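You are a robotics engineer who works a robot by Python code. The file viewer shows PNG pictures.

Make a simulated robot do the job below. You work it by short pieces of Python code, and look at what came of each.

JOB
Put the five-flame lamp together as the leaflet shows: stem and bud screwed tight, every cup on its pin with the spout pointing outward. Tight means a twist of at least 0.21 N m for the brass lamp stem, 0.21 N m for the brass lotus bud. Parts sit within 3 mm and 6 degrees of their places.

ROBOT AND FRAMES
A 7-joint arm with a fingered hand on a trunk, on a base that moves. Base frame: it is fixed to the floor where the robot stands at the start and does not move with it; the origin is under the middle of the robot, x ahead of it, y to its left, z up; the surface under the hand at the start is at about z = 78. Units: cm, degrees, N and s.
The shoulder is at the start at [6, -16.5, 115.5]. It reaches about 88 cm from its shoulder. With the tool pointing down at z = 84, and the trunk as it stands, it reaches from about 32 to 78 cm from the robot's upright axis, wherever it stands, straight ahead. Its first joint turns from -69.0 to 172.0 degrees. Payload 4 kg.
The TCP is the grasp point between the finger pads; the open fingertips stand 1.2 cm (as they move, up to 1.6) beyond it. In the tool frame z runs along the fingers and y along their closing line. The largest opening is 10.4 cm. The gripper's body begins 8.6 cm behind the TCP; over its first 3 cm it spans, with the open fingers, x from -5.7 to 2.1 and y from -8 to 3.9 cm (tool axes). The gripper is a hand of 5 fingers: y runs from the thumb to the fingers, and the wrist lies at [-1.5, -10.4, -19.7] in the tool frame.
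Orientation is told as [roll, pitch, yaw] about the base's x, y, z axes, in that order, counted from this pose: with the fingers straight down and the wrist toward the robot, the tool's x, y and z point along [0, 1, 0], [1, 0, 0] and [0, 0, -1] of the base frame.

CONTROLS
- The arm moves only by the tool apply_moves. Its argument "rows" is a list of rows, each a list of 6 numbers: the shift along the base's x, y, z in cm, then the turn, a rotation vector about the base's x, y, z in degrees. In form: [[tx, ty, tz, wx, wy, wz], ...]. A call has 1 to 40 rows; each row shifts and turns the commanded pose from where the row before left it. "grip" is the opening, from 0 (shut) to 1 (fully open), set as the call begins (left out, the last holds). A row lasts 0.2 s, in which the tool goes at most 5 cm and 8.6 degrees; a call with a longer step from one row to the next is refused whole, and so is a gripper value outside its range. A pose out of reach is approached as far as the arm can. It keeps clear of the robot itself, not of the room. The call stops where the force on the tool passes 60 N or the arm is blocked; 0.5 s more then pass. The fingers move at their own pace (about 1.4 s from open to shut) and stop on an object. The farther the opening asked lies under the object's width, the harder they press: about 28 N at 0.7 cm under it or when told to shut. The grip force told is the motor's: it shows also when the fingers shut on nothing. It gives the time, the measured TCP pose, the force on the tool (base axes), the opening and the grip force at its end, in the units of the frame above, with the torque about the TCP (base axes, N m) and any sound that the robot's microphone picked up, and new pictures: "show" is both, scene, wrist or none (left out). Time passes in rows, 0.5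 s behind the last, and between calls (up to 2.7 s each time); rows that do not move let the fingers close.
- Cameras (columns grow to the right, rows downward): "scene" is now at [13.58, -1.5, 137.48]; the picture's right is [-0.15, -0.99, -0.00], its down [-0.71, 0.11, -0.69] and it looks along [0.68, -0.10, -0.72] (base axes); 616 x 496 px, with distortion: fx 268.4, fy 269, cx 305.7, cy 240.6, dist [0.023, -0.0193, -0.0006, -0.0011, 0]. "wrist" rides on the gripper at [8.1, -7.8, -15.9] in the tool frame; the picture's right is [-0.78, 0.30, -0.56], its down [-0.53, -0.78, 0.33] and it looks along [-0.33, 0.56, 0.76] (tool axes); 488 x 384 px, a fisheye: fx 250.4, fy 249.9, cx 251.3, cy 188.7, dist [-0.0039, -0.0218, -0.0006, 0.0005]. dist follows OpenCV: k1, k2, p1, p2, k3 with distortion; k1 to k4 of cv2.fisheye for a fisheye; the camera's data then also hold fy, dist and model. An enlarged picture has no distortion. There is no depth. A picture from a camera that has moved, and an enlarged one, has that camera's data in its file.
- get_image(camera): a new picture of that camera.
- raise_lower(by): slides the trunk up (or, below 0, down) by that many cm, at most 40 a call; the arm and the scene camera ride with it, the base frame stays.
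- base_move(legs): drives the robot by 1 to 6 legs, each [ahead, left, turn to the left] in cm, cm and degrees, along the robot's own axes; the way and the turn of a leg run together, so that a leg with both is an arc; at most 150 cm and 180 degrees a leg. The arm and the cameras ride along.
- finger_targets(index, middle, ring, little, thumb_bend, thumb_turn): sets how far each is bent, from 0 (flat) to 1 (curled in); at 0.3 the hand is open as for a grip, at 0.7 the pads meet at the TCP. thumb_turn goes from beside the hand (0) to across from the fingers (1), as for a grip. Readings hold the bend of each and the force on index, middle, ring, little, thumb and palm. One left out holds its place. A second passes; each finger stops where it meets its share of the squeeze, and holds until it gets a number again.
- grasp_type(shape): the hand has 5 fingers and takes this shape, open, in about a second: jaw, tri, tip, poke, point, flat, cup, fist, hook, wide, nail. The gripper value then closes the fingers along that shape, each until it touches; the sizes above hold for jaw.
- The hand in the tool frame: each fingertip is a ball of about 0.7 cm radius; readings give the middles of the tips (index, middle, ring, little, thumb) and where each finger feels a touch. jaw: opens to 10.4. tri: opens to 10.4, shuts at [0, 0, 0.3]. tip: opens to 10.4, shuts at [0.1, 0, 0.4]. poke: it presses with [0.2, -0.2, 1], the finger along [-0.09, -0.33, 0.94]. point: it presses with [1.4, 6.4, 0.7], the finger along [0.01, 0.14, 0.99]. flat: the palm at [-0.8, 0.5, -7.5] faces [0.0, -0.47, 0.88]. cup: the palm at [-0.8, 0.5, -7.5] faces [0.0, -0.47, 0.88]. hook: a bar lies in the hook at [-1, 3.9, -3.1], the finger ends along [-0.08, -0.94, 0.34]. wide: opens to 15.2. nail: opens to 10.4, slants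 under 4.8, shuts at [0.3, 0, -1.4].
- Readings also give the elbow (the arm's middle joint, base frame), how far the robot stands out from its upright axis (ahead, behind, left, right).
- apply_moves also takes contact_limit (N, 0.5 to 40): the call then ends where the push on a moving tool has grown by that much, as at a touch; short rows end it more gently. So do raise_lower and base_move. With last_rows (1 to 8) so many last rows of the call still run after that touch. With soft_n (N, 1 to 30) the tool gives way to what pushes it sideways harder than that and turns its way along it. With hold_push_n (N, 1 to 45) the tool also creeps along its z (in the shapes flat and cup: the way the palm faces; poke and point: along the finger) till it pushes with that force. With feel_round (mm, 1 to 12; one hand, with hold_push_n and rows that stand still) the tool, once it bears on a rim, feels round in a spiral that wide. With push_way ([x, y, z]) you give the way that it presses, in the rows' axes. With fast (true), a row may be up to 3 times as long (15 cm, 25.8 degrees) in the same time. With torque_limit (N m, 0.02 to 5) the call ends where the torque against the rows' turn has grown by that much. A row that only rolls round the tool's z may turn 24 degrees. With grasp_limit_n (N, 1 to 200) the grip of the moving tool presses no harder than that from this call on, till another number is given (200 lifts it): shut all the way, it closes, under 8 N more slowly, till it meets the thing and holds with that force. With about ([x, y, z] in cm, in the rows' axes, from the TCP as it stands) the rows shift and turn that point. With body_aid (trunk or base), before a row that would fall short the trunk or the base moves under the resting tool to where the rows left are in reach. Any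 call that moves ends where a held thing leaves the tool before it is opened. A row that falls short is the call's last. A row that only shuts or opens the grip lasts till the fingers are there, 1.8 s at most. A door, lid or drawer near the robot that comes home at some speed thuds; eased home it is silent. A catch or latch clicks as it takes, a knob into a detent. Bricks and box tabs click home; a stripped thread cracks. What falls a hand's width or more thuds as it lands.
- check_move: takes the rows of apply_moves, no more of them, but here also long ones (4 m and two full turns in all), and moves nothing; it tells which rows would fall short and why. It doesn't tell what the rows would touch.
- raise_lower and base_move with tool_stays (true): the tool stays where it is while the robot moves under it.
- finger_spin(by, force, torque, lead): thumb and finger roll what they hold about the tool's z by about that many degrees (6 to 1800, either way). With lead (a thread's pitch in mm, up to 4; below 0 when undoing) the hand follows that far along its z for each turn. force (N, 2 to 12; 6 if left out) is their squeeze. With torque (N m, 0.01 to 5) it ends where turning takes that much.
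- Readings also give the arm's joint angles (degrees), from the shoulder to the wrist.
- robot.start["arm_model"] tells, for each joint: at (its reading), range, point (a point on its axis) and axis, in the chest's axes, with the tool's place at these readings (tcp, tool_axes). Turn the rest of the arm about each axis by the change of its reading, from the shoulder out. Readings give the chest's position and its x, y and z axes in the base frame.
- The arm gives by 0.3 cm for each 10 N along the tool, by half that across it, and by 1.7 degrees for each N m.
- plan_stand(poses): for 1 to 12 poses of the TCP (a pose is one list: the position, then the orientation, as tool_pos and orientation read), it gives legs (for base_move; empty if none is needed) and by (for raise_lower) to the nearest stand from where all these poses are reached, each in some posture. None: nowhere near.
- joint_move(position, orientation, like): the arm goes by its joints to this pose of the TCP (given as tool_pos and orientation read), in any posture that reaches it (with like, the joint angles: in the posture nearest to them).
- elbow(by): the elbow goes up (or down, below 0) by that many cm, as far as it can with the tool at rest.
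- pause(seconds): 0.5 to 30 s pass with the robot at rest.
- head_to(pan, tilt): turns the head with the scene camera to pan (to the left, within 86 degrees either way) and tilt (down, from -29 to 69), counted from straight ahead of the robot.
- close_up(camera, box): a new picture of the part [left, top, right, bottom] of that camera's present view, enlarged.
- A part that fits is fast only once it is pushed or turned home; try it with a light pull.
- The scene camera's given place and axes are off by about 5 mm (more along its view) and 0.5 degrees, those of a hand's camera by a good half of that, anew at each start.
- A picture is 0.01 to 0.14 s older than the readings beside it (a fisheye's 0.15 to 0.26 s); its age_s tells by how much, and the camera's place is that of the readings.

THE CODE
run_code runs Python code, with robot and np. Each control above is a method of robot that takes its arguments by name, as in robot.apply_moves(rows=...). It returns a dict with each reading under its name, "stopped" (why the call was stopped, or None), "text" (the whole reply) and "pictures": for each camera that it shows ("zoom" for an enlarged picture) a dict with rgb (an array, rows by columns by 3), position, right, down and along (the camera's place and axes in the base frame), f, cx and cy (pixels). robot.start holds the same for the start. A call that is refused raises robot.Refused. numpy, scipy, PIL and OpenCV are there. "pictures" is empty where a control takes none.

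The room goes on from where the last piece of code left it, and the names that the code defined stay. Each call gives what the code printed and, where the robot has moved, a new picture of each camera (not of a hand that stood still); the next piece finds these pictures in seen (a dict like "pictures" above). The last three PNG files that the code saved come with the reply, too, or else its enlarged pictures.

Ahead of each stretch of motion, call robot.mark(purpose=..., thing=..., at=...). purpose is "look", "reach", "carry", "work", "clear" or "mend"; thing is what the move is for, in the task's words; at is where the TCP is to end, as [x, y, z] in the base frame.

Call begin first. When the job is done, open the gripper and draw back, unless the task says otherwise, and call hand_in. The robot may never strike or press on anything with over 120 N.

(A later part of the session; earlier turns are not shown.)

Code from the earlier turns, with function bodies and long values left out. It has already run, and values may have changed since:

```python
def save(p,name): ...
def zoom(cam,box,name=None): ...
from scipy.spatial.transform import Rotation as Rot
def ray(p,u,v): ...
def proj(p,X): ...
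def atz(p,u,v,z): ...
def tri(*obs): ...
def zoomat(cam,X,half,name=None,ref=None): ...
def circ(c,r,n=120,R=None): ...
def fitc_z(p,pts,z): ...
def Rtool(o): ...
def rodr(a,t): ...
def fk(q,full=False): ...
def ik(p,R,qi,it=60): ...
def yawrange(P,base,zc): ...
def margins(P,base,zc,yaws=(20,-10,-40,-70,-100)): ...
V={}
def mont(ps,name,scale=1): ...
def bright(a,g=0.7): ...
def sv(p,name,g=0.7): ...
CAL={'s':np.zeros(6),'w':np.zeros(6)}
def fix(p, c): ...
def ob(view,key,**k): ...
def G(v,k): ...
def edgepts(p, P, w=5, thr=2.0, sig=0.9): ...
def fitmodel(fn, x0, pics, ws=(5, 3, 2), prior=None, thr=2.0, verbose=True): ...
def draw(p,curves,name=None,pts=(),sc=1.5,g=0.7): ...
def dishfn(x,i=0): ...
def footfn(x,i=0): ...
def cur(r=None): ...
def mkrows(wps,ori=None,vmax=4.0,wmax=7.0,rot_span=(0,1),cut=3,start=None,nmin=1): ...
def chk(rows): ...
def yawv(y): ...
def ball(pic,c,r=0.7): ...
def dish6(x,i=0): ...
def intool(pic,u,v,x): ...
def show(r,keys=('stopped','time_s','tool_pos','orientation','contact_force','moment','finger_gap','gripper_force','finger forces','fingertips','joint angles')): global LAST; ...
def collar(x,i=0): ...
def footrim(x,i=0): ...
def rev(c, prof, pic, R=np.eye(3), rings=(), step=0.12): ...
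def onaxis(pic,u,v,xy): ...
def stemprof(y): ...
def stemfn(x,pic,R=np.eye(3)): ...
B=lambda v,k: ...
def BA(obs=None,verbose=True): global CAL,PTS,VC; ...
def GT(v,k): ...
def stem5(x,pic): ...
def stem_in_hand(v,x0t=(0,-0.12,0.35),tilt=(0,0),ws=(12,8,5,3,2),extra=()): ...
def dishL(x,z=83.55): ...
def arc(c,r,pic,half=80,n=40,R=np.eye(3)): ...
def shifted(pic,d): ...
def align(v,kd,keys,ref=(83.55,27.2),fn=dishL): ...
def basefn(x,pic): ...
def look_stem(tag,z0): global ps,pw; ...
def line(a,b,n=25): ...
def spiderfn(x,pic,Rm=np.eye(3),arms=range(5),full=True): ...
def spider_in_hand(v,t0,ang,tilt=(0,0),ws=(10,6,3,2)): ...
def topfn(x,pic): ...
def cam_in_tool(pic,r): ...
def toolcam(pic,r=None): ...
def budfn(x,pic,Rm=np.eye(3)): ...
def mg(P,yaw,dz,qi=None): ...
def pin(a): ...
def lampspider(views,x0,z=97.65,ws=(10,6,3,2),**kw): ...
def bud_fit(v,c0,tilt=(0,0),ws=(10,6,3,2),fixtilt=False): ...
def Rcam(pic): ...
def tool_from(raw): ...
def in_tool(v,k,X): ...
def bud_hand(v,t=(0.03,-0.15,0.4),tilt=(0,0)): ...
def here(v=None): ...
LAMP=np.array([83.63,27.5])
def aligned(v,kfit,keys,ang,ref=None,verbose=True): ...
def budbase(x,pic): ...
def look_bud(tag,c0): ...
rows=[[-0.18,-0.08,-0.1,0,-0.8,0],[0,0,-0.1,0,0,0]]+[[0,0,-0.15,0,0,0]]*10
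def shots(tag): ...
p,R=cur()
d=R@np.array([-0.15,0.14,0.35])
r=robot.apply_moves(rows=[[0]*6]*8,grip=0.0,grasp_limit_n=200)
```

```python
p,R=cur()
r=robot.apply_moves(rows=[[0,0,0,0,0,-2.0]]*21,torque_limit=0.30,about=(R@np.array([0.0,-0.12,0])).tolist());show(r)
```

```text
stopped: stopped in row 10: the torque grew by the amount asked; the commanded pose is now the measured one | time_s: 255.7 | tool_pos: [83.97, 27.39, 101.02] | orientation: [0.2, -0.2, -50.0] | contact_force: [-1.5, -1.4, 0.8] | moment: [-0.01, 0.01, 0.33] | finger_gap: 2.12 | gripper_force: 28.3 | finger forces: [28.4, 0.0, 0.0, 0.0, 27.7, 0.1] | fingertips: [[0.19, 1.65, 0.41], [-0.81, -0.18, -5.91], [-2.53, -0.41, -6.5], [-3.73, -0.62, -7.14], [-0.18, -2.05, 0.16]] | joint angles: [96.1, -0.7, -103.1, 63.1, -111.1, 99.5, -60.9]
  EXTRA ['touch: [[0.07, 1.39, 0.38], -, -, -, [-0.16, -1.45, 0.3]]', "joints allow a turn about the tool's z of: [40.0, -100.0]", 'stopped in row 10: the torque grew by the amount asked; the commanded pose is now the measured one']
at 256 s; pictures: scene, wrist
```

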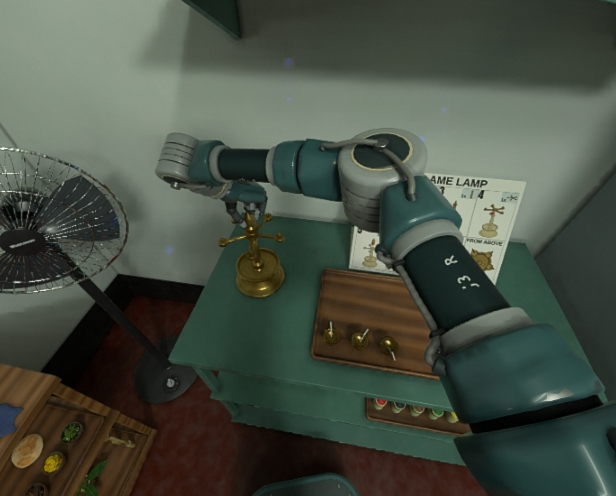

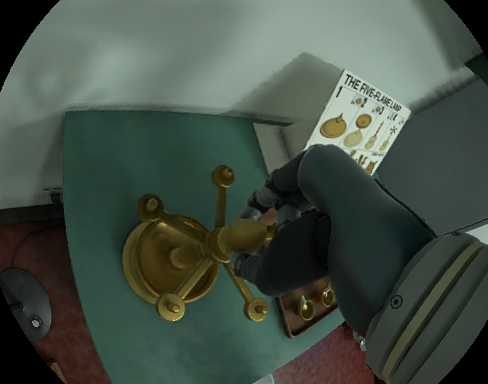

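```python
# shape: r_out, r_in, band height, band r, foot r, total height, spout tip r, spout half width at rim, wick tip r, wick tip h, wick end r, wick end h
def cupfn(x,sh,pic,Rm=np.eye(3),body=True,wick=False):
    c=np.array(x[:3]);a=np.radians(x[3]);u=Rm@[np.cos(a),np.sin(a),0];w=Rm@[-np.sin(a),np.cos(a),0];n=Rm[:,2]
    t=a+np.radians(np.linspace(24,336,70));ring=np.stack([np.cos(t),np.sin(t),0*t],1)@Rm.T
    out=[c+sh[0]*ring,c+sh[1]*ring]
    b=np.sqrt(sh[0]**2-sh[7]**2)
    for sg in(-1,1):
        A=c+u*b+sg*w*sh[7];Bp=c+u*sh[6];out.append(line(A+0.1*(Bp-A),A+0.65*(Bp-A),10))
    if body: out+= [arc(c-n*sh[5],sh[4],pic,60,20,Rm),arc(c-n*sh[2],sh[3],pic,60,24,Rm)]
    return out
sh0=np.array([2.2,1.92,0.6,2.15,1.2,2.9,3.5,0.7])
CUP={1:[63.4,8.17,81.6,-1],2:[62.1,1.35,81.6,-40],3:[60.55,-5.4,81.6,-178],4:[65.45,-26.7,81.6,-165],5:[56.96,-26.25,81.6,-122]}
CV={1:[('sa','c12'),('ss','c12'),('w0','c12'),('w1','c12'),('s0','c12')],2:[('sa','c12'),('ss','c12'),('w0','c12'),('w1','c12'),('w2','c')],3:[('sa','c3'),('ss','c3'),('ws','c3'),('w0','c3'),('w2','c')],4:[('sa','c45'),('wa','c45'),('wb','c4'),('ws','c45'),('s0','c45')],5:[('sa','c45'),('wa','c45'),('ws','c45'),('s0','c45')]}
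for it in range(2):
  shs=[]
  for k in CUP:
    pics=[G(*v) for v in CV[k]]
    x=fitmodel(lambda x,i:cupfn(x[:4],x[4:],pics[i]),np.r_[CUP[k],sh0],pics,ws=(10,6,4,2) if it==0 else (4,2),prior=lambda y:(y[4:]-sh0)/0.1,verbose=it==1);CUP[k]=x[:4];shs.append(x[4:])
  sh0=np.median(shs,0)
SH=sh0;print(SH.round(2))
mont([draw(G(*v),sum([cupfn(CUP[k],SH,G(*v)) for k in CUP],[]),sc=1.2) for v in [('s0','c45'),('ws','c45')]],'a.png')
mont([draw(G(*v),sum([cupfn(CUP[k],SH,G(*v)) for k in CUP],[]),sc=1.2) for v in [('s0','c12'),('w2','c')]],'b.png')
```

```text
code81:7: RuntimeWarning: invalid value encountered in sqrt
  b=np.sqrt(sh[0]**2-sh[7]**2)
[6.326e+01 8.190e+00 8.168e+01 4.000e-02 2.100e+00 1.850e+00 1.010e+00
 1.890e+00 1.200e+00 2.990e+00 3.500e+00 7.700e-01] n 1020 med 0.29
[ 61.99   1.49  81.68 -41.19   2.1    1.85   1.02   1.89   1.2    2.98
   3.53   0.74] n 1022 med 0.26
[  60.72   -5.23   81.66 -176.45    2.09    1.84    1.01    1.89    1.22
    2.95    3.54    0.78] n 945 med 0.31
[  65.63  -26.69   81.71 -164.72    2.09    1.84    0.99    1.9     1.2
    2.99    3.52    0.76] n 996 med 0.25
[  57.1   -26.07   81.74 -123.44    2.09    1.84    1.      1.89    1.19
    2.99    3.52    0.77] n 767 med 0.24
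[2.09 1.84 1.01 1.89 1.2  2.99 3.52 0.77]
at 256 s; pictures: a.png, b.png
```

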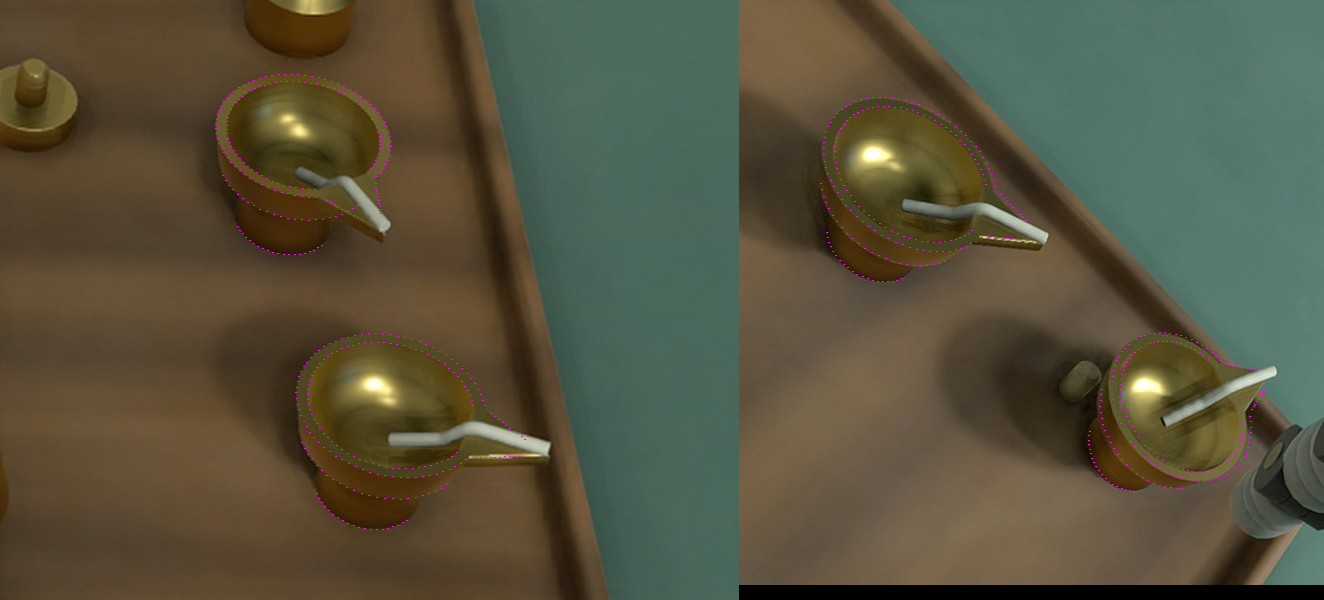

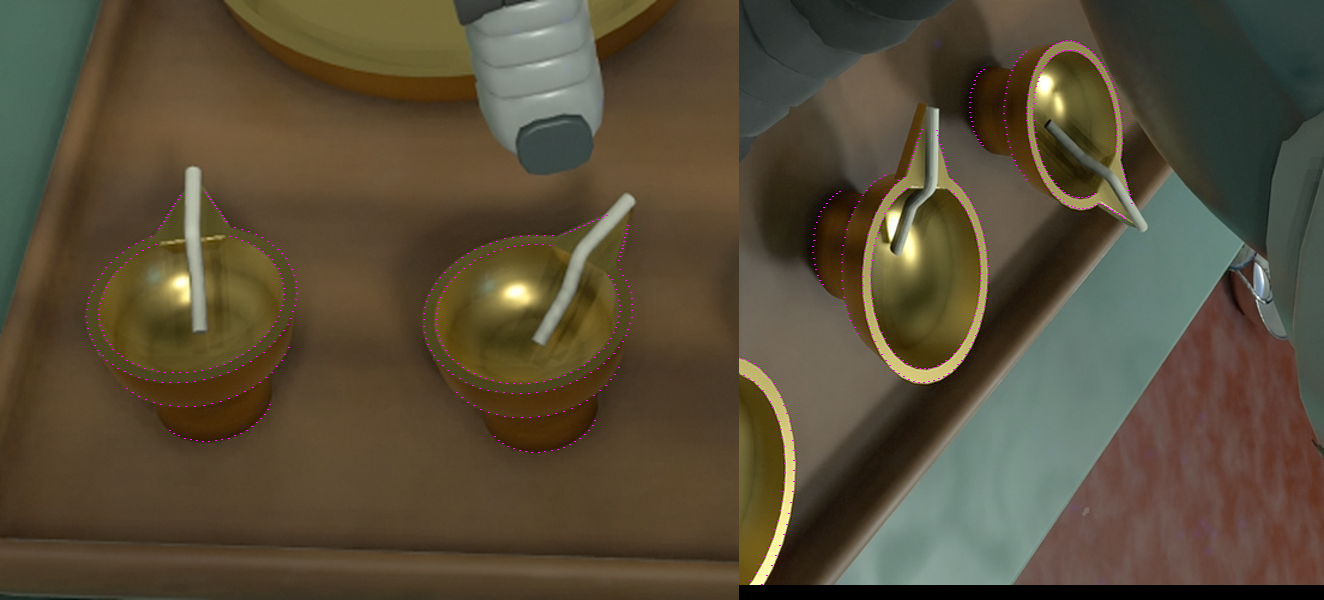

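```python
p,R=cur()
robot.mark(purpose='clear',thing='brass lotus bud',at=(p+[0,0,7]).round(1).tolist())
r=robot.apply_moves(rows=[[0]*6],grip=0.42);show(r,('stopped','tool_pos','finger_gap','contact_force','moment'))
shots('z');X=look_bud('z',[*LAMP,97.62])
for k,a in zip(range(1,6),(-0.7,-40.9,-176.2,-164.8,-122.8)): CUP[k][3]=a
PLAN=[(3,-174,117),(1,114,-80),(2,42,-60),(5,-30,59),(4,-102,88)]
for k,th,de in PLAN:
    print(k,'pick',round(CUP[k][3]+de),mg([*CUP[k][:2],81.5],CUP[k][3]+de,7),mg([*CUP[k][:2],88],CUP[k][3]+de,7),'place',th+de,mg([*pin(th),99.7],th+de,7),mg([*pin(th),106],th+de,7))
```

```text
stopped: None | tool_pos: [83.79, 27.47, 100.98] | finger_gap: 4.53 | contact_force: [0.4, 0.3, -1.1] | moment: [0.0, -0.02, -0.01]
  EXTRA ['mean force: [-0.17, -0.39, 0.26]', "joints allow a turn about the tool's z of: [40.0, -100.0]"]
[83.54 27.5  41.85] n 436 med 0.35
[83.7  27.55 41.86] n 454 med 0.27
[83.67 27.48] n 80 med 0.24
[83.69 27.49] n 79 med 0.25
bud base [83.67 27.49 97.63] [0.0, 0.0] offset [ 0.04 -0.01]
3 pick -59 17(j4) 9(j4) place -57 19(j6) 18(j6)
1 pick -81 19(j6) 18(j6) place 34 37(j2) 38(j2)
2 pick -101 18(j6) 17(j6) place -18 20(j2) 20(j2)
5 pick -64 9(j5) 13(j4) place 29 28(j7) 25(j7)
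4 pick -77 22(j5) 27(j5) place -14 35(j6) 32(j6)
at 257 s; pictures: scene, wrist, a.png
```

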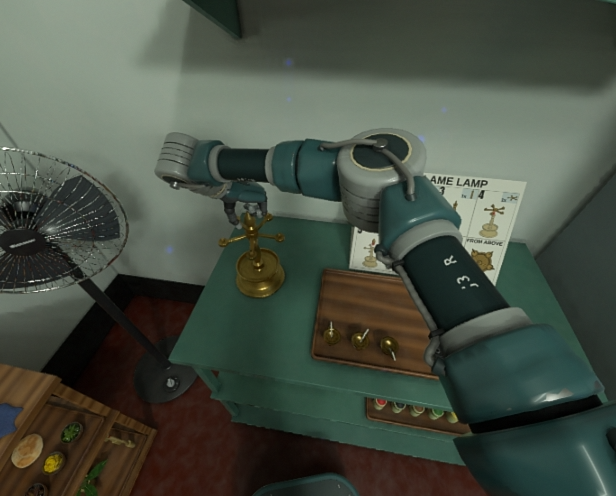

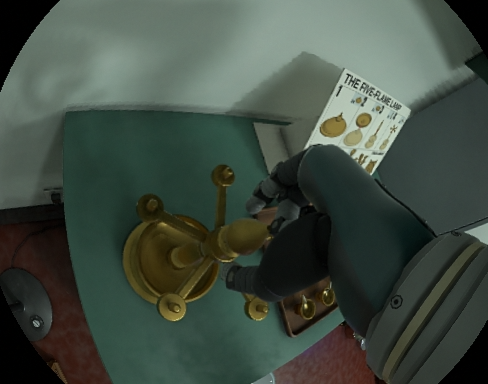

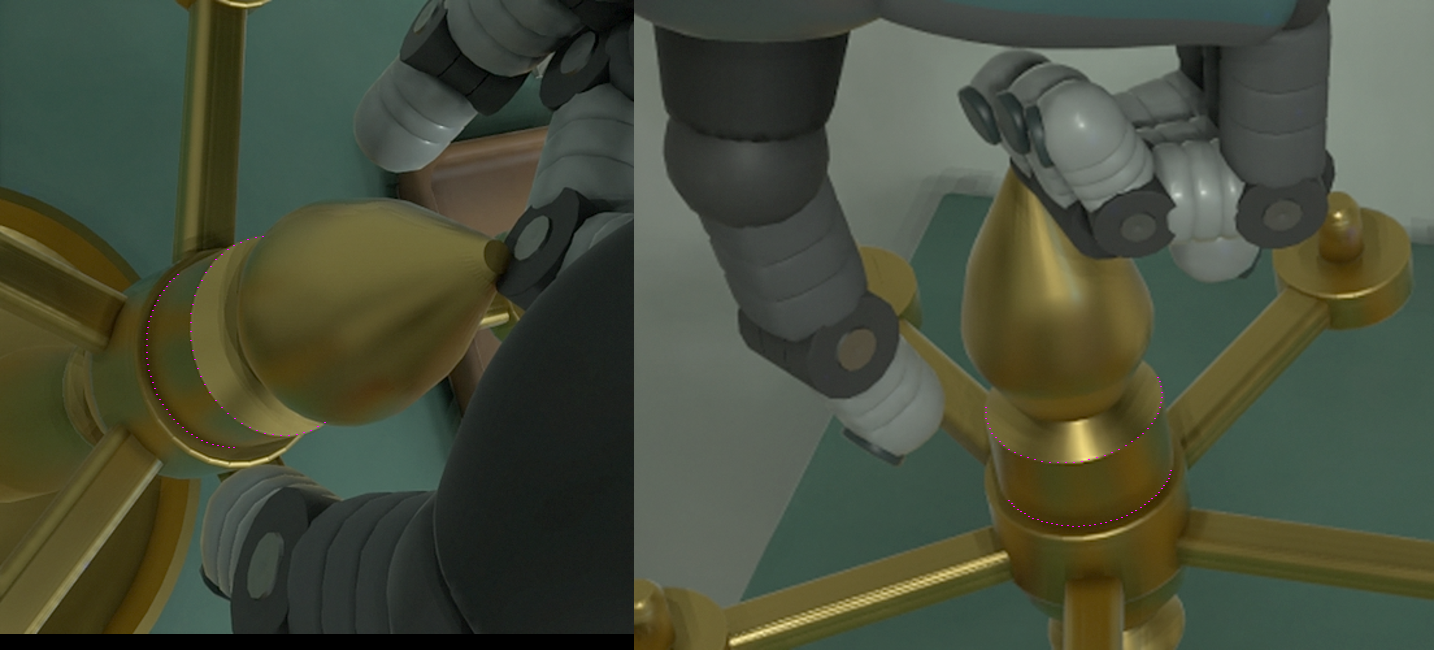

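```python
ANG=41.85;LAMP=np.array([83.6,27.53])
def cup_fit(pics,x0,tilt=None,ws=(10,6,4,2),pri=None):
    if tilt is None:
        return fitmodel(lambda x,i:cupfn(x,SH,pics[i]),x0[:4],pics,ws=ws,prior=pri)
    return fitmodel(lambda x,i:cupfn(x,SH,pics[i],Rot.from_rotvec([x[4],x[5],0],degrees=True).as_matrix()),[*x0[:4],*tilt],pics,ws=ws,prior=pri)
def wzoom(X,half,name=None):
    raw=robot.get_image(camera='wrist')['pictures']['wrist'];return zoomat('wrist',X,half,name,ref=raw)
def look_cup(k,tag):
    V[tag]={'cup':wzoom(np.array(CUP[k][:3])-[0,0,0.8],52)};q=GT(tag,'cup')
    x=cup_fit([q],CUP[k],pri=lambda y:[(y[2]-81.68)/0.01])
    t=in_tool(tag,'cup',x[:3]);print('rim centre in tool',t.round(2))
    draw(q,cupfn(x,SH,q),'a.png');return x,t
p,R=here()
k,th,de=PLAN[0];yaw=CUP[k][3]+de
tgt=np.r_[CUP[k][:2],85.5]
rows=mkrows([p+[0,0,9.5],[71,6,102],tgt+[0.8,1,4],tgt],[0,0,yaw],vmax=4.2,rot_span=(0.15,0.9),start=(p,R));c=chk(rows+[[0,0,-4,0,0,0]])
print((p+np.cumsum(np.array(rows),0)[:,:3]).round(1).tolist())
if 'every row is in reach' in c['text']:
    robot.mark(purpose='reach',thing='first cup',at=[*np.round(CUP[k][:2],1).tolist(),81.5])
    r=robot.apply_moves(rows=rows);show(r,('stopped','tool_pos','orientation','joint angles'))
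    r=robot.grasp_type(shape='tri');show(r,('fingertips',))
    xc,tc=look_cup(k,'wA')
```

```text
17 rows; every row is in reach
fingertips at the last pose, as now bent (base frame): [[62.4, -7.8, 81.1], [59.9, -5.5, 86.3], [58.3, -6.0, 87.2], [57.3, -6.4, 87.8], [59.3, -2.7, 81.2]]
[[83.7, 27.4, 101.9], [83.7, 27.4, 104.3], [83.1, 26.4, 107.8], [81.1, 23.0, 108.2], [79.1, 19.7, 107.4], [77.2, 16.4, 106.2], [75.2, 13.2, 104.8], [73.2, 10.1, 103.2], [71.2, 7.1, 101.3], [69.2, 4.3, 99.2], [67.1, 1.8, 96.9], [65.1, -0.4, 94.2], [63.1, -2.5, 91.4], [61.5, -4.3, 88.5], [60.9, -5.0, 86.3], [60.7, -5.2, 85.5]]
stopped: None | tool_pos: [60.9, -5.4, 85.38] | orientation: [0.0, 0.0, -58.9] | joint angles: [91.5, 53.2, -131.3, 131.9, -135.4, 94.3, -24.2]
  EXTRA ["joints allow a turn about the tool's z of: [240.0, -40.0]"]
fingertips: [[0.83, 5.61, 0.43], [-0.94, 5.3, 0.46], [-2.53, -0.74, -5.41], [-3.66, -0.88, -6.13], [0.02, -5.91, 0.19]]
[  60.61   -5.12   81.68 -175.87] n 203 med 0.02
rim centre in tool [-0.03 -0.25  3.74]
at 262 s; pictures: scene, wrist, a.png
```

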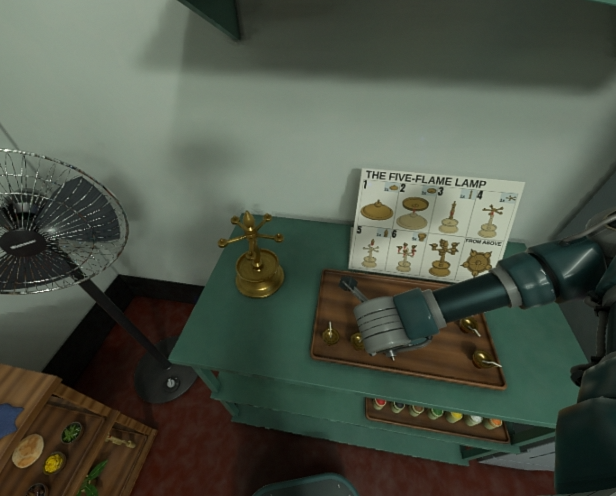

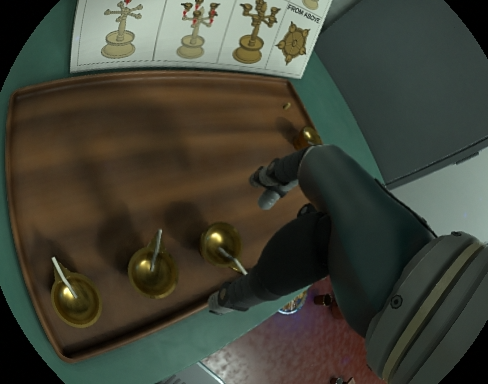

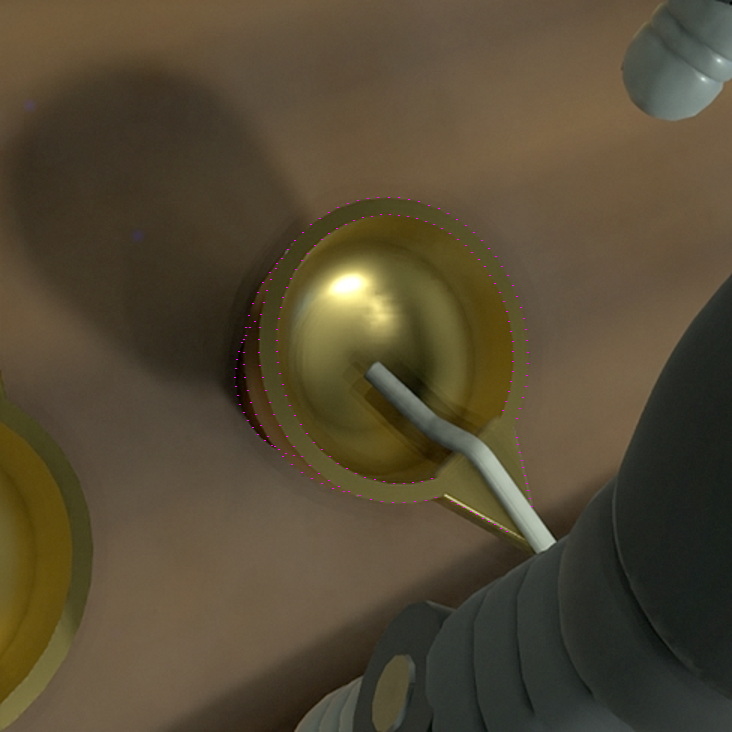

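```python
def descend_grip(tc,opening=0.54,zr=-0.28,close=True):
    p,R=cur()
    d=R@(tc-np.array([0.06,0.0,zr]))
    r=robot.apply_moves(rows=mkrows([p+[d[0],d[1],d[2]*0.3],p+d],R,vmax=1.4),grip=opening);show(r,('stopped','tool_pos','contact_force','finger_gap','finger forces'))
    if close and r['stopped'] is None and max(r['finger forces'])<0.5:
        r=robot.apply_moves(rows=[[0]*6]*6,grip=0.0,grasp_limit_n=10);show(r)
def cup_hand(tag,ang,t=(0.06,0,-0.2),tilt=(0,0)):
    V.setdefault(tag,{})['cup']=zoom('wrist',[195,180,305,290]);q=GT(tag,'cup');p_,R_=tool_from(V[tag]['cup'])
    x=cup_fit([q],[*(p_+R_@t),ang],tilt=tilt,ws=(12,8,5,3,2))
    n=Rot.from_rotvec([x[4],x[5],0],degrees=True).apply([0,0,1]);yaw=np.degrees(np.arctan2(R_[1,1],R_[0,1]))
    print('rim in tool',in_tool(tag,'cup',x[:3]).round(2),'bottom in tool',in_tool(tag,'cup',x[:3]-3*n).round(2),'delta',round((yaw-x[3]+180)%360-180,1))
    im=draw(q,cupfn(x,SH,q,Rot.from_rotvec([x[4],x[5],0],degrees=True).as_matrix()),'a.png',sc=1.3)
    return x,in_tool(tag,'cup',x[:3]-3*n),(yaw-x[3]+180)%360-180,R_.T@n
descend_grip(tc)
xc,bt,de_,nt=cup_hand('wB',xc[3])
```

```text
stopped: None | tool_pos: [60.7, -5.02, 81.32] | contact_force: [0.8, 0.7, 0.2] | finger_gap: 5.19 | finger forces: [0.0, 0.0, 0.1, 0.0, 0.0, 0.0]
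  EXTRA ["joints allow a turn about the tool's z of: [240.0, -30.0]"]
stopped: None | time_s: 265.9 | tool_pos: [60.67, -5.03, 81.31] | orientation: [0.0, 0.0, -58.9] | contact_force: [0.0, -0.1, 0.2] | moment: [-0.02, 0.02, 0.0] | finger_gap: 3.13 | gripper_force: 9.9 | finger forces: [4.6, 4.5, 0.0, 0.0, 8.9, 0.0] | fingertips: [[0.88, 2.28, 0.37], [-0.75, 2.18, 0.45], [-2.53, -0.58, -6.39], [-3.64, -0.65, -7.05], [-0.05, -2.35, 0.31]] | joint angles: [83.1, 51.8, -128.9, 127.8, -140.3, 93.5, -23.0]
  EXTRA ['mean force: [-0.03, 0.12, -0.14]', 'touch: [[0.62, 1.93, 0.32], [-0.87, 1.67, 0.29], -, -, [-0.07, -1.91, 0.3]]', "joints allow a turn about the tool's z of: [240.0, -30.0]"]
[  60.72   -4.99   81.69 -167.73   -0.26    0.64] n 177 med 0.07
rim in tool [ 0.07 -0.19 -0.31] bottom in tool [ 0.03 -0.2   2.69] delta 108.9
at 266 s; pictures: scene, wrist, a.png
```

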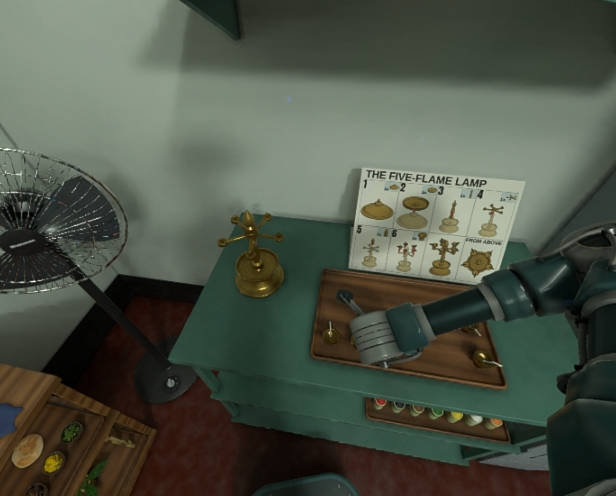

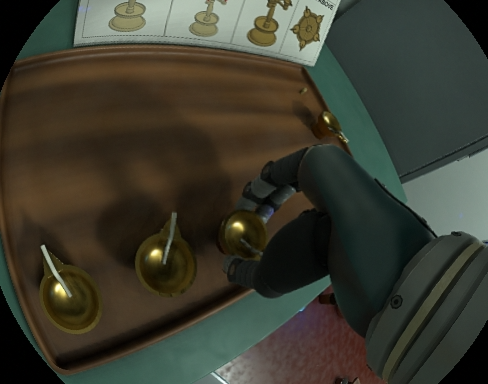

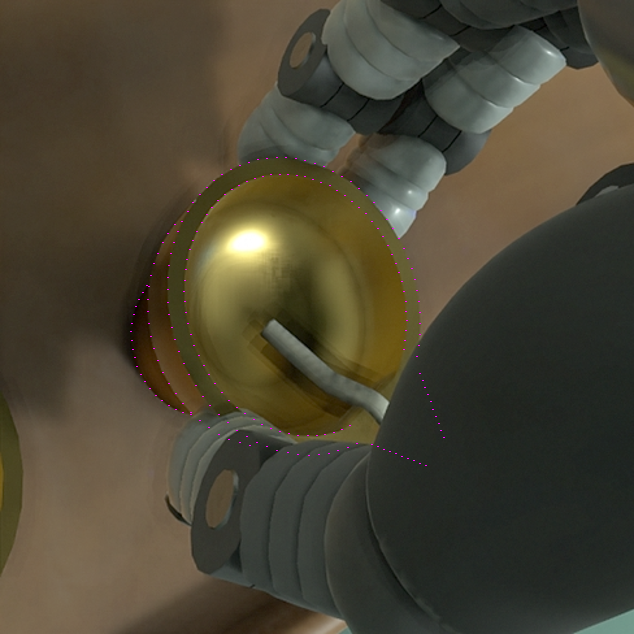

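```python
def carry(k,th,delta,bt,via,hover=0.55,vmax=4.0,rot=(0.15,0.9),go=True):
    p,R=here();Rt=Rtool([0,0,th+delta])
    tgt=np.r_[pin(th),97.87+hover]-Rt@bt
    rows=mkrows([p+[0,0,6.5]]+list(via)+[tgt+[0,0,3.2],tgt],Rt,vmax=vmax,rot_span=rot,start=(p,R));c=chk(rows)
    P=p+np.cumsum(np.array(rows),0)[:,:3];print(P.round(1).tolist())
    if go and 'every row is in reach' in c['text']:
        robot.mark(purpose='carry',thing=NAME[k],at=[*tgt[:2].round(1).tolist(),99.5])
        r=robot.apply_moves(rows=rows+[[0]*6]);show(r);return True
NAME={3:'first cup',1:'second cup',2:'third cup',5:'fourth cup',4:'fifth cup'}
TH={3:ANG-216,1:ANG+72,2:ANG,5:ANG-72,4:ANG-144}
def hover_shots(tag,k):
    P=np.r_[pin(TH[k]),99.5]
    V['w'+tag]={'cup':zoom('wrist',[185,180,305,300]),'sp':wzoom(np.r_[LAMP,97.3],110)}
    raw=robot.get_image(camera='scene')['pictures']['scene']
    V['s'+tag]={'cup':zoomat('scene',P,26,ref=raw),'sp':zoomat('scene',np.r_[LAMP,98],50,ref=raw)}
ok=carry(3,TH[3],117,bt,[[68,10,101.5]])
if ok:
    hover_shots('C',3)
    mont([B('wC','cup'),B('wC','sp')],'a.png');mont([B('sC','cup'),B('sC','sp')],'b.png')
```

```text
15 rows; every row is in reach
fingertips at the last pose, as now bent (base frame): [[78.4, 25.3, 100.8], [76.9, 24.4, 100.8], [74.0, 25.8, 107.6], [73.0, 25.2, 108.2], [75.1, 28.7, 100.9]]
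[[60.8, -5.2, 82.1], [60.8, -5.1, 84.4], [61.3, -4.0, 87.8], [62.4, -1.7, 90.6], [63.6, 0.8, 93.2], [64.9, 3.4, 95.6], [66.2, 6.3, 97.8], [67.7, 9.2, 99.7], [69.3, 12.4, 101.2], [70.9, 15.6, 102.3], [72.6, 18.9, 103.0], [74.3, 22.3, 103.5], [76.0, 25.5, 103.4], [76.5, 26.6, 101.9], [76.5, 26.6, 101.1]]
stopped: None | time_s: 269.8 | tool_pos: [76.5, 26.87, 101.11] | orientation: [0.3, 0.4, -57.5] | contact_force: [-0.3, -0.1, -0.9] | moment: [0.02, 0.04, -0.04] | finger_gap: 3.06 | gripper_force: 9.7 | finger forces: [4.1, 4.3, 0.0, 0.1, 8.4, 0.0] | fingertips: [[0.85, 2.22, 0.34], [-0.91, 2.19, 0.35], [-2.52, -0.42, -6.46], [-3.65, -0.66, -6.95], [0.02, -2.42, 0.32]] | joint angles: [105.6, -0.3, -113.5, 78.6, -93.8, 98.4, -40.9]
  EXTRA ['touch: [[0.57, 1.95, 0.37], [-0.83, 1.66, 0.34], -, -, [0.1, -1.9, 0.15]]', "joints allow a turn about the tool's z of: [230.0, -120.0]"]
at 270 s; pictures: scene, wrist, a.png, b.png
```

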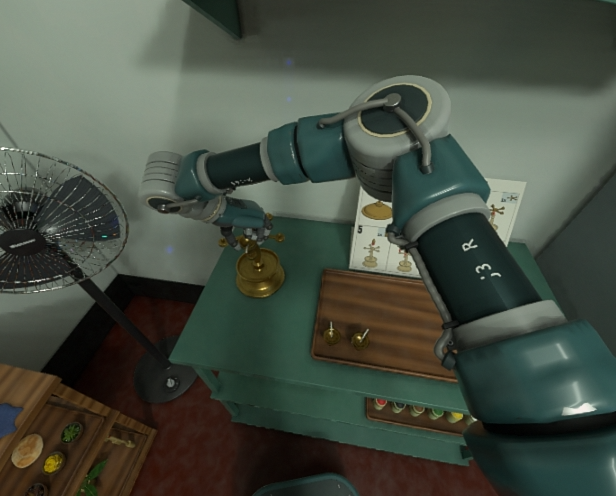

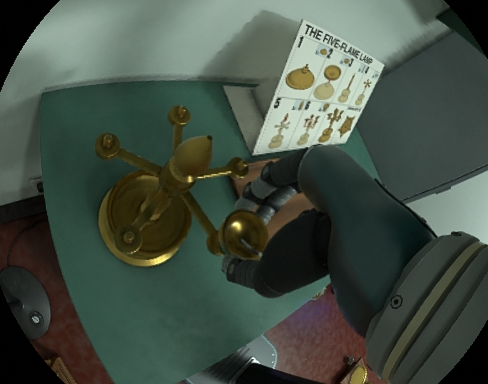

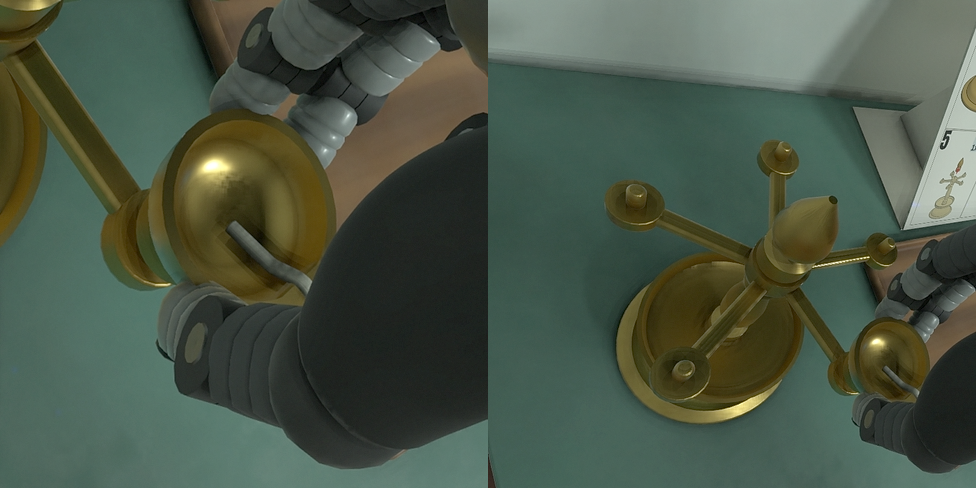

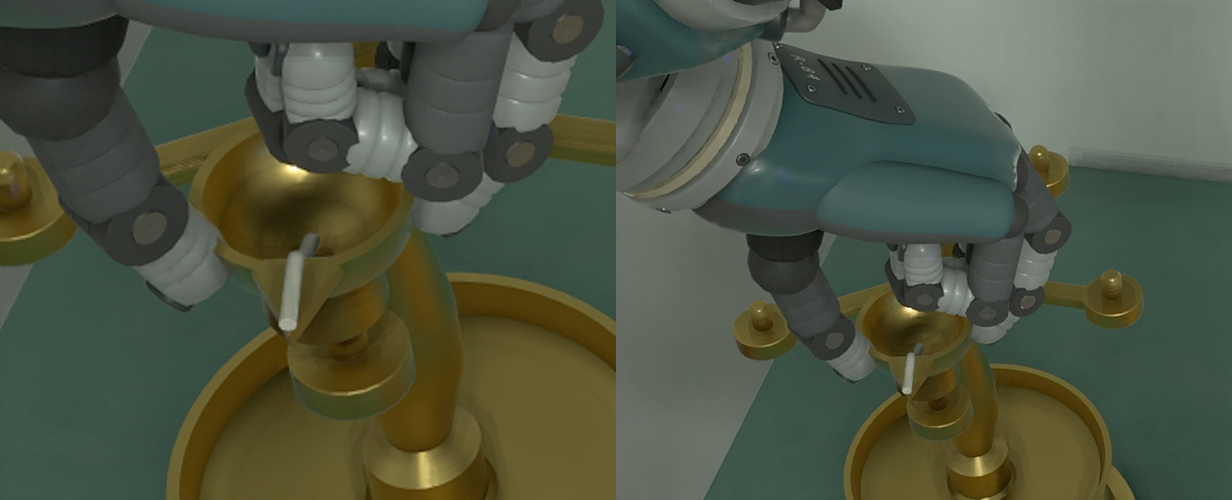

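```python
def discfn(c,pic): return [circ([c[0],c[1],96.82],1.2,48),arc([c[0],c[1],96.06],1.2,pic,80,24)]
def wickpts(x):
    Rm=Rot.from_rotvec([x[4],x[5],0],degrees=True).as_matrix();a=np.radians(x[3]);u=Rm@[np.cos(a),np.sin(a),0];n=Rm[:,2];c=np.array(x[:3])
    return [c+0.15*u-1.1*n,c+3.5*u+0.18*n]
def measure(tag,k,bt,delta,scene=True,x0=None):
    Pn=pin(TH[k]);qs=[]
    for v in (['w'+tag,'s'+tag] if scene else ['w'+tag]):
        x=lampspider([(v,'sp'),(v,'cup')],[*LAMP,ANG],z=97.62,ws=(8,5,3,2))
        pk=x[:2]+7.2*np.array([np.cos(np.radians(TH[k]+x[2]-ANG)),np.sin(np.radians(TH[k]+x[2]-ANG))])
        q=GT(v,'cup');pd=fitmodel(lambda y,i:discfn(y,q),pk,[q],ws=(6,3,2),prior=lambda y:(y-pk)/0.05,verbose=False)
        print(v,'pin by ring',pk.round(2),'by disc',pd.round(2));qs.append(shifted(q,Pn-pd))
        if v[0]=='w': dsh=Pn-pd
    p_,R_=tool_from(V['w'+tag]['cup']);yaw=np.degrees(np.arctan2(R_[1,1],R_[0,1]))
    x0=x0 if x0 is not None else np.r_[p_+np.r_[dsh,0]+R_@bt+[0,0,3],yaw-delta,0,0]
    xw=cup_fit(qs[:1],x0,tilt=x0[4:],ws=(10,6,3,2))
    x=cup_fit(qs,np.r_[xw[:3],x0[3]],tilt=xw[4:],ws=(8,5,3,2)) if scene else xw
    Rm=Rot.from_rotvec([x[4],x[5],0],degrees=True).as_matrix();b=x[:3]-3*Rm[:,2]
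    print('bottom offset',(b[:2]-Pn).round(2),'height over disc',round(b[2]-96.82,2),'spout error',round((x[3]-TH[k]+180)%360-180,1),'tilt',x[4:].round(1),'TCP',p_.round(2))
    mont([draw(q,cupfn(x,SH,q,Rm)+discfn(Pn,q),pts=wickpts(x),sc=1.3) for q in qs],'a.png')
    return x,b,p_+np.r_[dsh,0]
x,b,ptcp=measure('C',3,bt,117)
```

```text
[83.53 27.63 41.89] n 573 med 0.39
wC pin by ring [76.37 26.89] by disc [76.36 26.88]
[83.68 27.56 41.85] n 510 med 0.49
sC pin by ring [76.52 26.82] by disc [76.5  26.82]
[  76.39   27.    101.34 -175.69    0.26    0.21] n 178 med 0.2
[ 7.6390e+01  2.7010e+01  1.0135e+02 -1.7671e+02  3.3000e-01  1.5000e-01] n 348 med 0.23
bottom offset [-0.05  0.23] height over disc 1.53 spout error -2.6 tilt [0.3 0.1] TCP [ 76.35  26.9  101.04]
at 270 s; pictures: a.png
```

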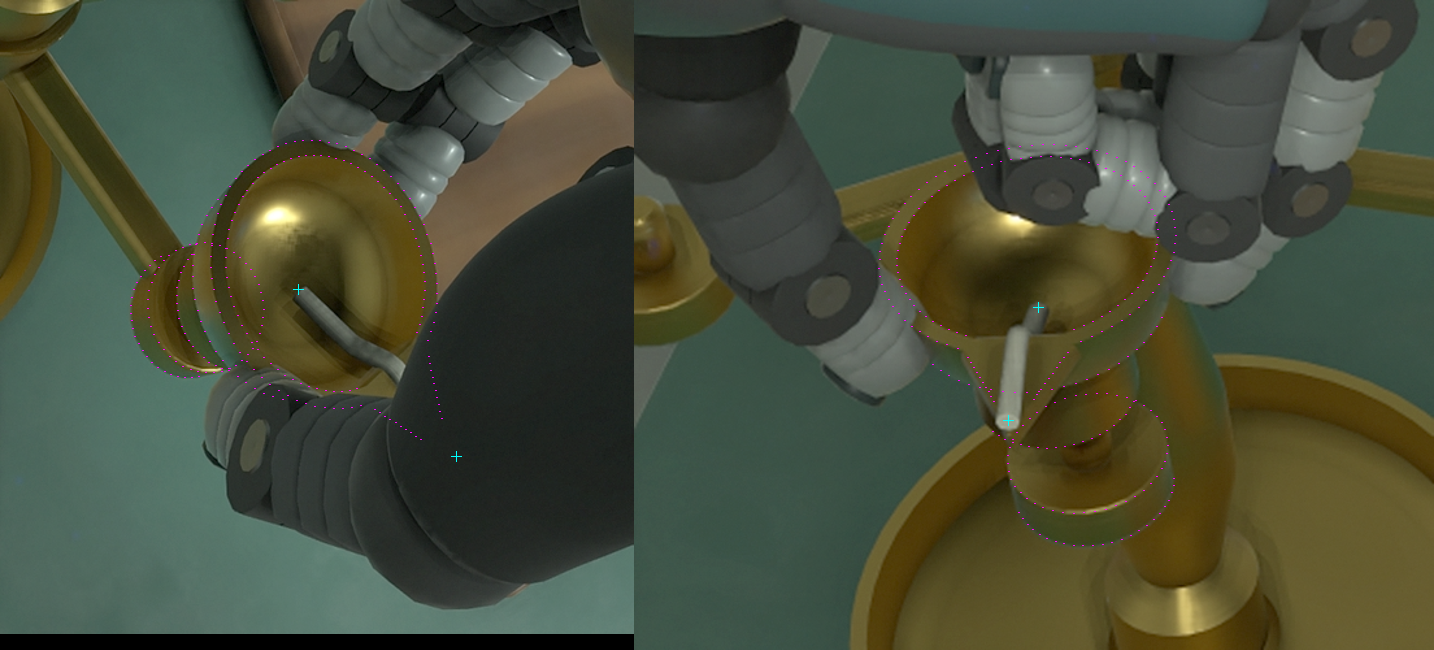

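```python
def seat(k,x,b,ptcp,limit=6):
    Pn=pin(TH[k]);o=Pn-b[:2];e=-((x[3]-TH[k]+180)%360-180);h=b[2]-96.82
    rows=[[o[0],o[1],-0.1,-x[4]*0.7,-x[5]*0.7,e],[0,0,-0.12,0,0,0]]+[[0,0,-0.2,0,0,0]]*int(np.ceil((h+0.3)/0.2))
    r=robot.apply_moves(rows=np.round(rows,3).tolist(),contact_limit=limit,about=(b-ptcp).round(2).tolist());show(r);return r
r=seat(3,x,b,ptcp)
hover_shots('D',3);x,b,ptcp=measure('D',3,bt,117)
```

```text
stopped: stopped in row 12: the force on the tool changed by as much as was asked; the commanded pose now lies on the row's line, as far along as the tool got | time_s: 273.0 | tool_pos: [76.65, 26.5, 99.37] | orientation: [-0.1, -0.1, -55.0] | contact_force: [0.8, 0.7, 0.0] | moment: [0.02, -0.04, 0.02] | finger_gap: 3.13 | gripper_force: 10.1 | finger forces: [4.7, 4.4, 0.0, 0.1, 9.1, 0.0] | fingertips: [[0.85, 2.22, 0.34], [-0.74, 2.2, 0.36], [-2.52, -0.42, -6.46], [-3.65, -0.66, -6.95], [0.11, -2.42, 0.33]] | joint angles: [104.5, 0.0, -114.7, 79.8, -95.7, 96.8, -41.8]
  EXTRA ['touch: [[0.63, 1.76, 0.3], [-0.82, 1.72, 0.27], -, -, [-0.05, -1.86, 0.22]]', "joints allow a turn about the tool's z of: [240.0, -120.0]", "stopped in row 12: the force on the tool changed by as much as was asked; the commanded pose now lies on the row's line, as far along as the tool got"]
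[83.55 27.47 42.18] n 567 med 0.43
wD pin by ring [76.39 26.69] by disc [76.35 26.68]
[83.67 27.56 42.1 ] n 436 med 0.5
sD pin by ring [76.51 26.8 ] by disc [76.5  26.77]
[  76.37   26.71   99.92 -171.48    1.3    -1.66] n 174 med 0.18
[  76.36   26.69   99.87 -174.07    1.2    -1.99] n 354 med 0.26
bottom offset [ 0.03 -0.04] height over disc 0.05 spout error 0.1 tilt [ 1.2 -2. ] TCP [76.37 26.44 99.49]
at 273 s; pictures: scene, wrist, a.png
```

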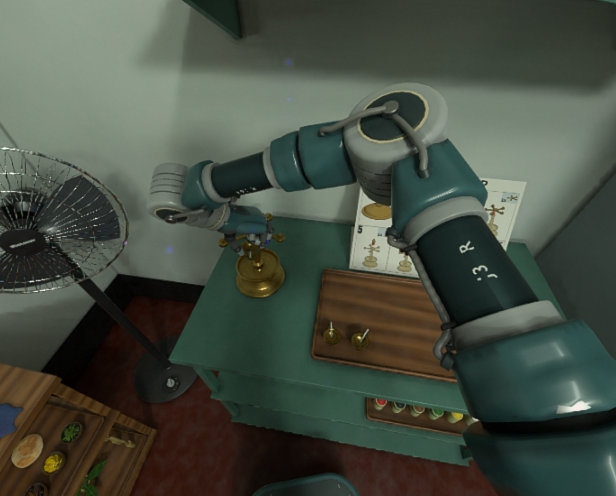

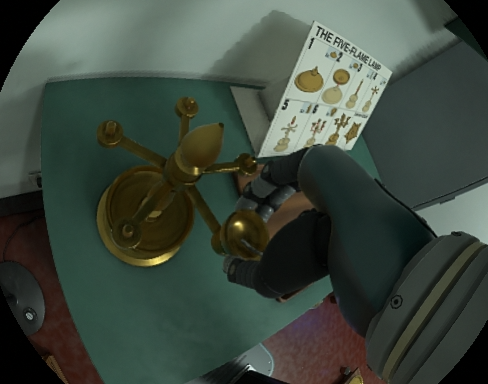

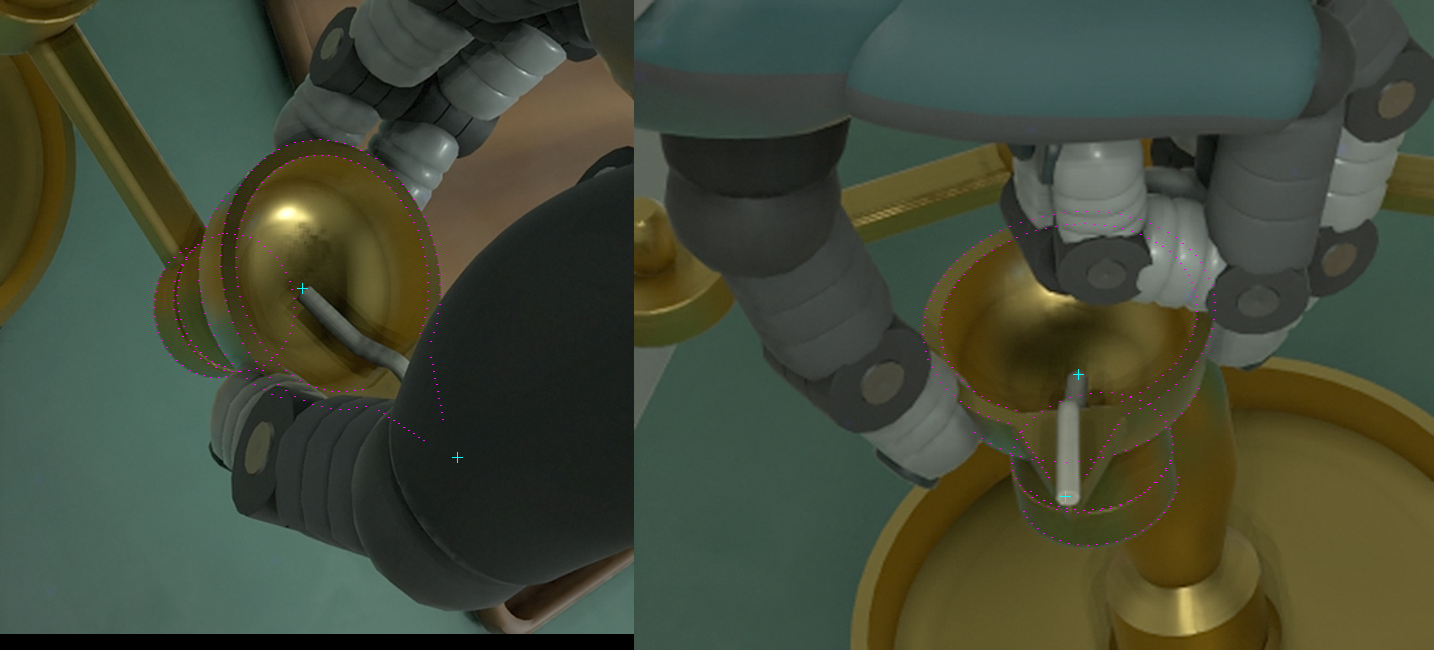

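```python
def release_and_go(kprev,k,de,via,lift=6.5,opening=0.54):
    p,R=here()
    robot.mark(purpose='clear',thing=NAME[kprev],at=(p+[0,0,4]).round(1).tolist())
    r=robot.apply_moves(rows=[[0]*6],grip=opening);show(r,('stopped','finger_gap','contact_force','finger forces'))
    p,R=here()
    yaw=CUP[k][3]+de;tgt=np.r_[CUP[k][:2],84.8]
    rows=mkrows([p+[0,0,lift]]+list(via)+[tgt+[0.3,0.5,4],tgt],[0,0,yaw],vmax=4.2,rot_span=(0.18,0.9),start=(p,R));c=chk(rows+[[0,0,-3.5,0,0,0]])
    print((p+np.cumsum(np.array(rows),0)[:,:3]).round(1).tolist())
    if 'every row is in reach' in c['text'] and max(r['finger forces'])<0.5:
        robot.mark(purpose='reach',thing=NAME[k],at=[*np.round(CUP[k][:2],1).tolist(),81.4])
        r=robot.apply_moves(rows=rows+[[0]*6]);show(r,('stopped','tool_pos','orientation','joint angles'));return True
def check_lamp(tag,ks,name='b.png'):
    raw=robot.get_image(camera='scene')['pictures']['scene']
    V['s'+tag]={'sp':zoomat('scene',np.r_[LAMP,98.5],48,ref=raw)};q=GT('s'+tag,'sp')
    xl=lampspider([('s'+tag,'sp')],[*LAMP,ANG],z=97.62,ws=(6,3,2));cur_=[];pts=[]
    for k in ks:
        th=TH[k]+xl[2]-ANG;Pn=xl[:2]+7.2*np.array([np.cos(np.radians(th)),np.sin(np.radians(th))])
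        qq=fix(zoomat('scene',np.r_[Pn,99],22,ref=raw),CAL['s'])
        x=cup_fit([qq],[*Pn,99.82,th],tilt=(0,0),ws=(8,5,3,2),pri=lambda y:[(y[2]-99.82)/0.01])
        print(NAME[k],'rim offset',(x[:2]-Pn).round(2),'spout error',round((x[3]-th+180)%360-180,1),'tilt',x[4:].round(1))
        cur_+=cupfn(x,SH,q,Rot.from_rotvec([x[4],x[5],0],degrees=True).as_matrix());pts+=wickpts(x)
    draw(q,cur_,name,pts=pts);return xl
if release_and_go(3,1,-80,[[68,16,101]]):
    xc,tc=look_cup(1,'wE');xl=check_lamp('E',[3])
```

```text
stopped: None | finger_gap: 5.61 | contact_force: [0.4, 0.2, 0.3] | finger forces: [0.0, 0.1, 0.0, 0.0, 0.1, 0.0]
  EXTRA ['mean force: [0.67, 0.15, 0.28]', "joints allow a turn about the tool's z of: [240.0, -120.0]"]
13 rows; every row is in reach
fingertips at the last pose, as now bent (base frame): [[64.8, 5.1, 80.8], [63.0, 4.8, 80.8], [60.7, 8.6, 86.8], [59.6, 8.5, 87.4], [62.8, 11.9, 80.9]]
[[76.4, 26.3, 100.2], [76.3, 26.3, 102.5], [74.8, 24.4, 104.5], [72.5, 21.5, 103.7], [70.3, 18.8, 102.1], [68.4, 16.2, 99.9], [66.8, 13.9, 97.3], [65.5, 12.0, 94.3], [64.4, 10.2, 91.0], [63.6, 8.7, 87.8], [63.3, 8.3, 85.6], [63.3, 8.2, 84.8]]
stopped: None | tool_pos: [63.31, 8.46, 84.74] | orientation: [0.6, 0.2, -80.7] | joint angles: [93.3, 20.9, -127.0, 111.7, -101.6, 92.6, 1.2]
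  EXTRA ["joints allow a turn about the tool's z of: [190.0, -140.0]"]
[63.24  8.24 81.76  0.15] n 202 med 0.05
rim centre in tool [0.01 0.27 3.15]
[83.72 27.57 42.15] n 452 med 0.28
[ 7.6360e+01  2.6690e+01  9.9970e+01 -1.7354e+02  2.0000e-02 -1.8000e-01] n 193 med 0.22
first cup rim offset [-0.2  -0.11] spout error 0.3 tilt [ 0.  -0.2]
at 278 s; pictures: scene, wrist, a.png, b.png
```

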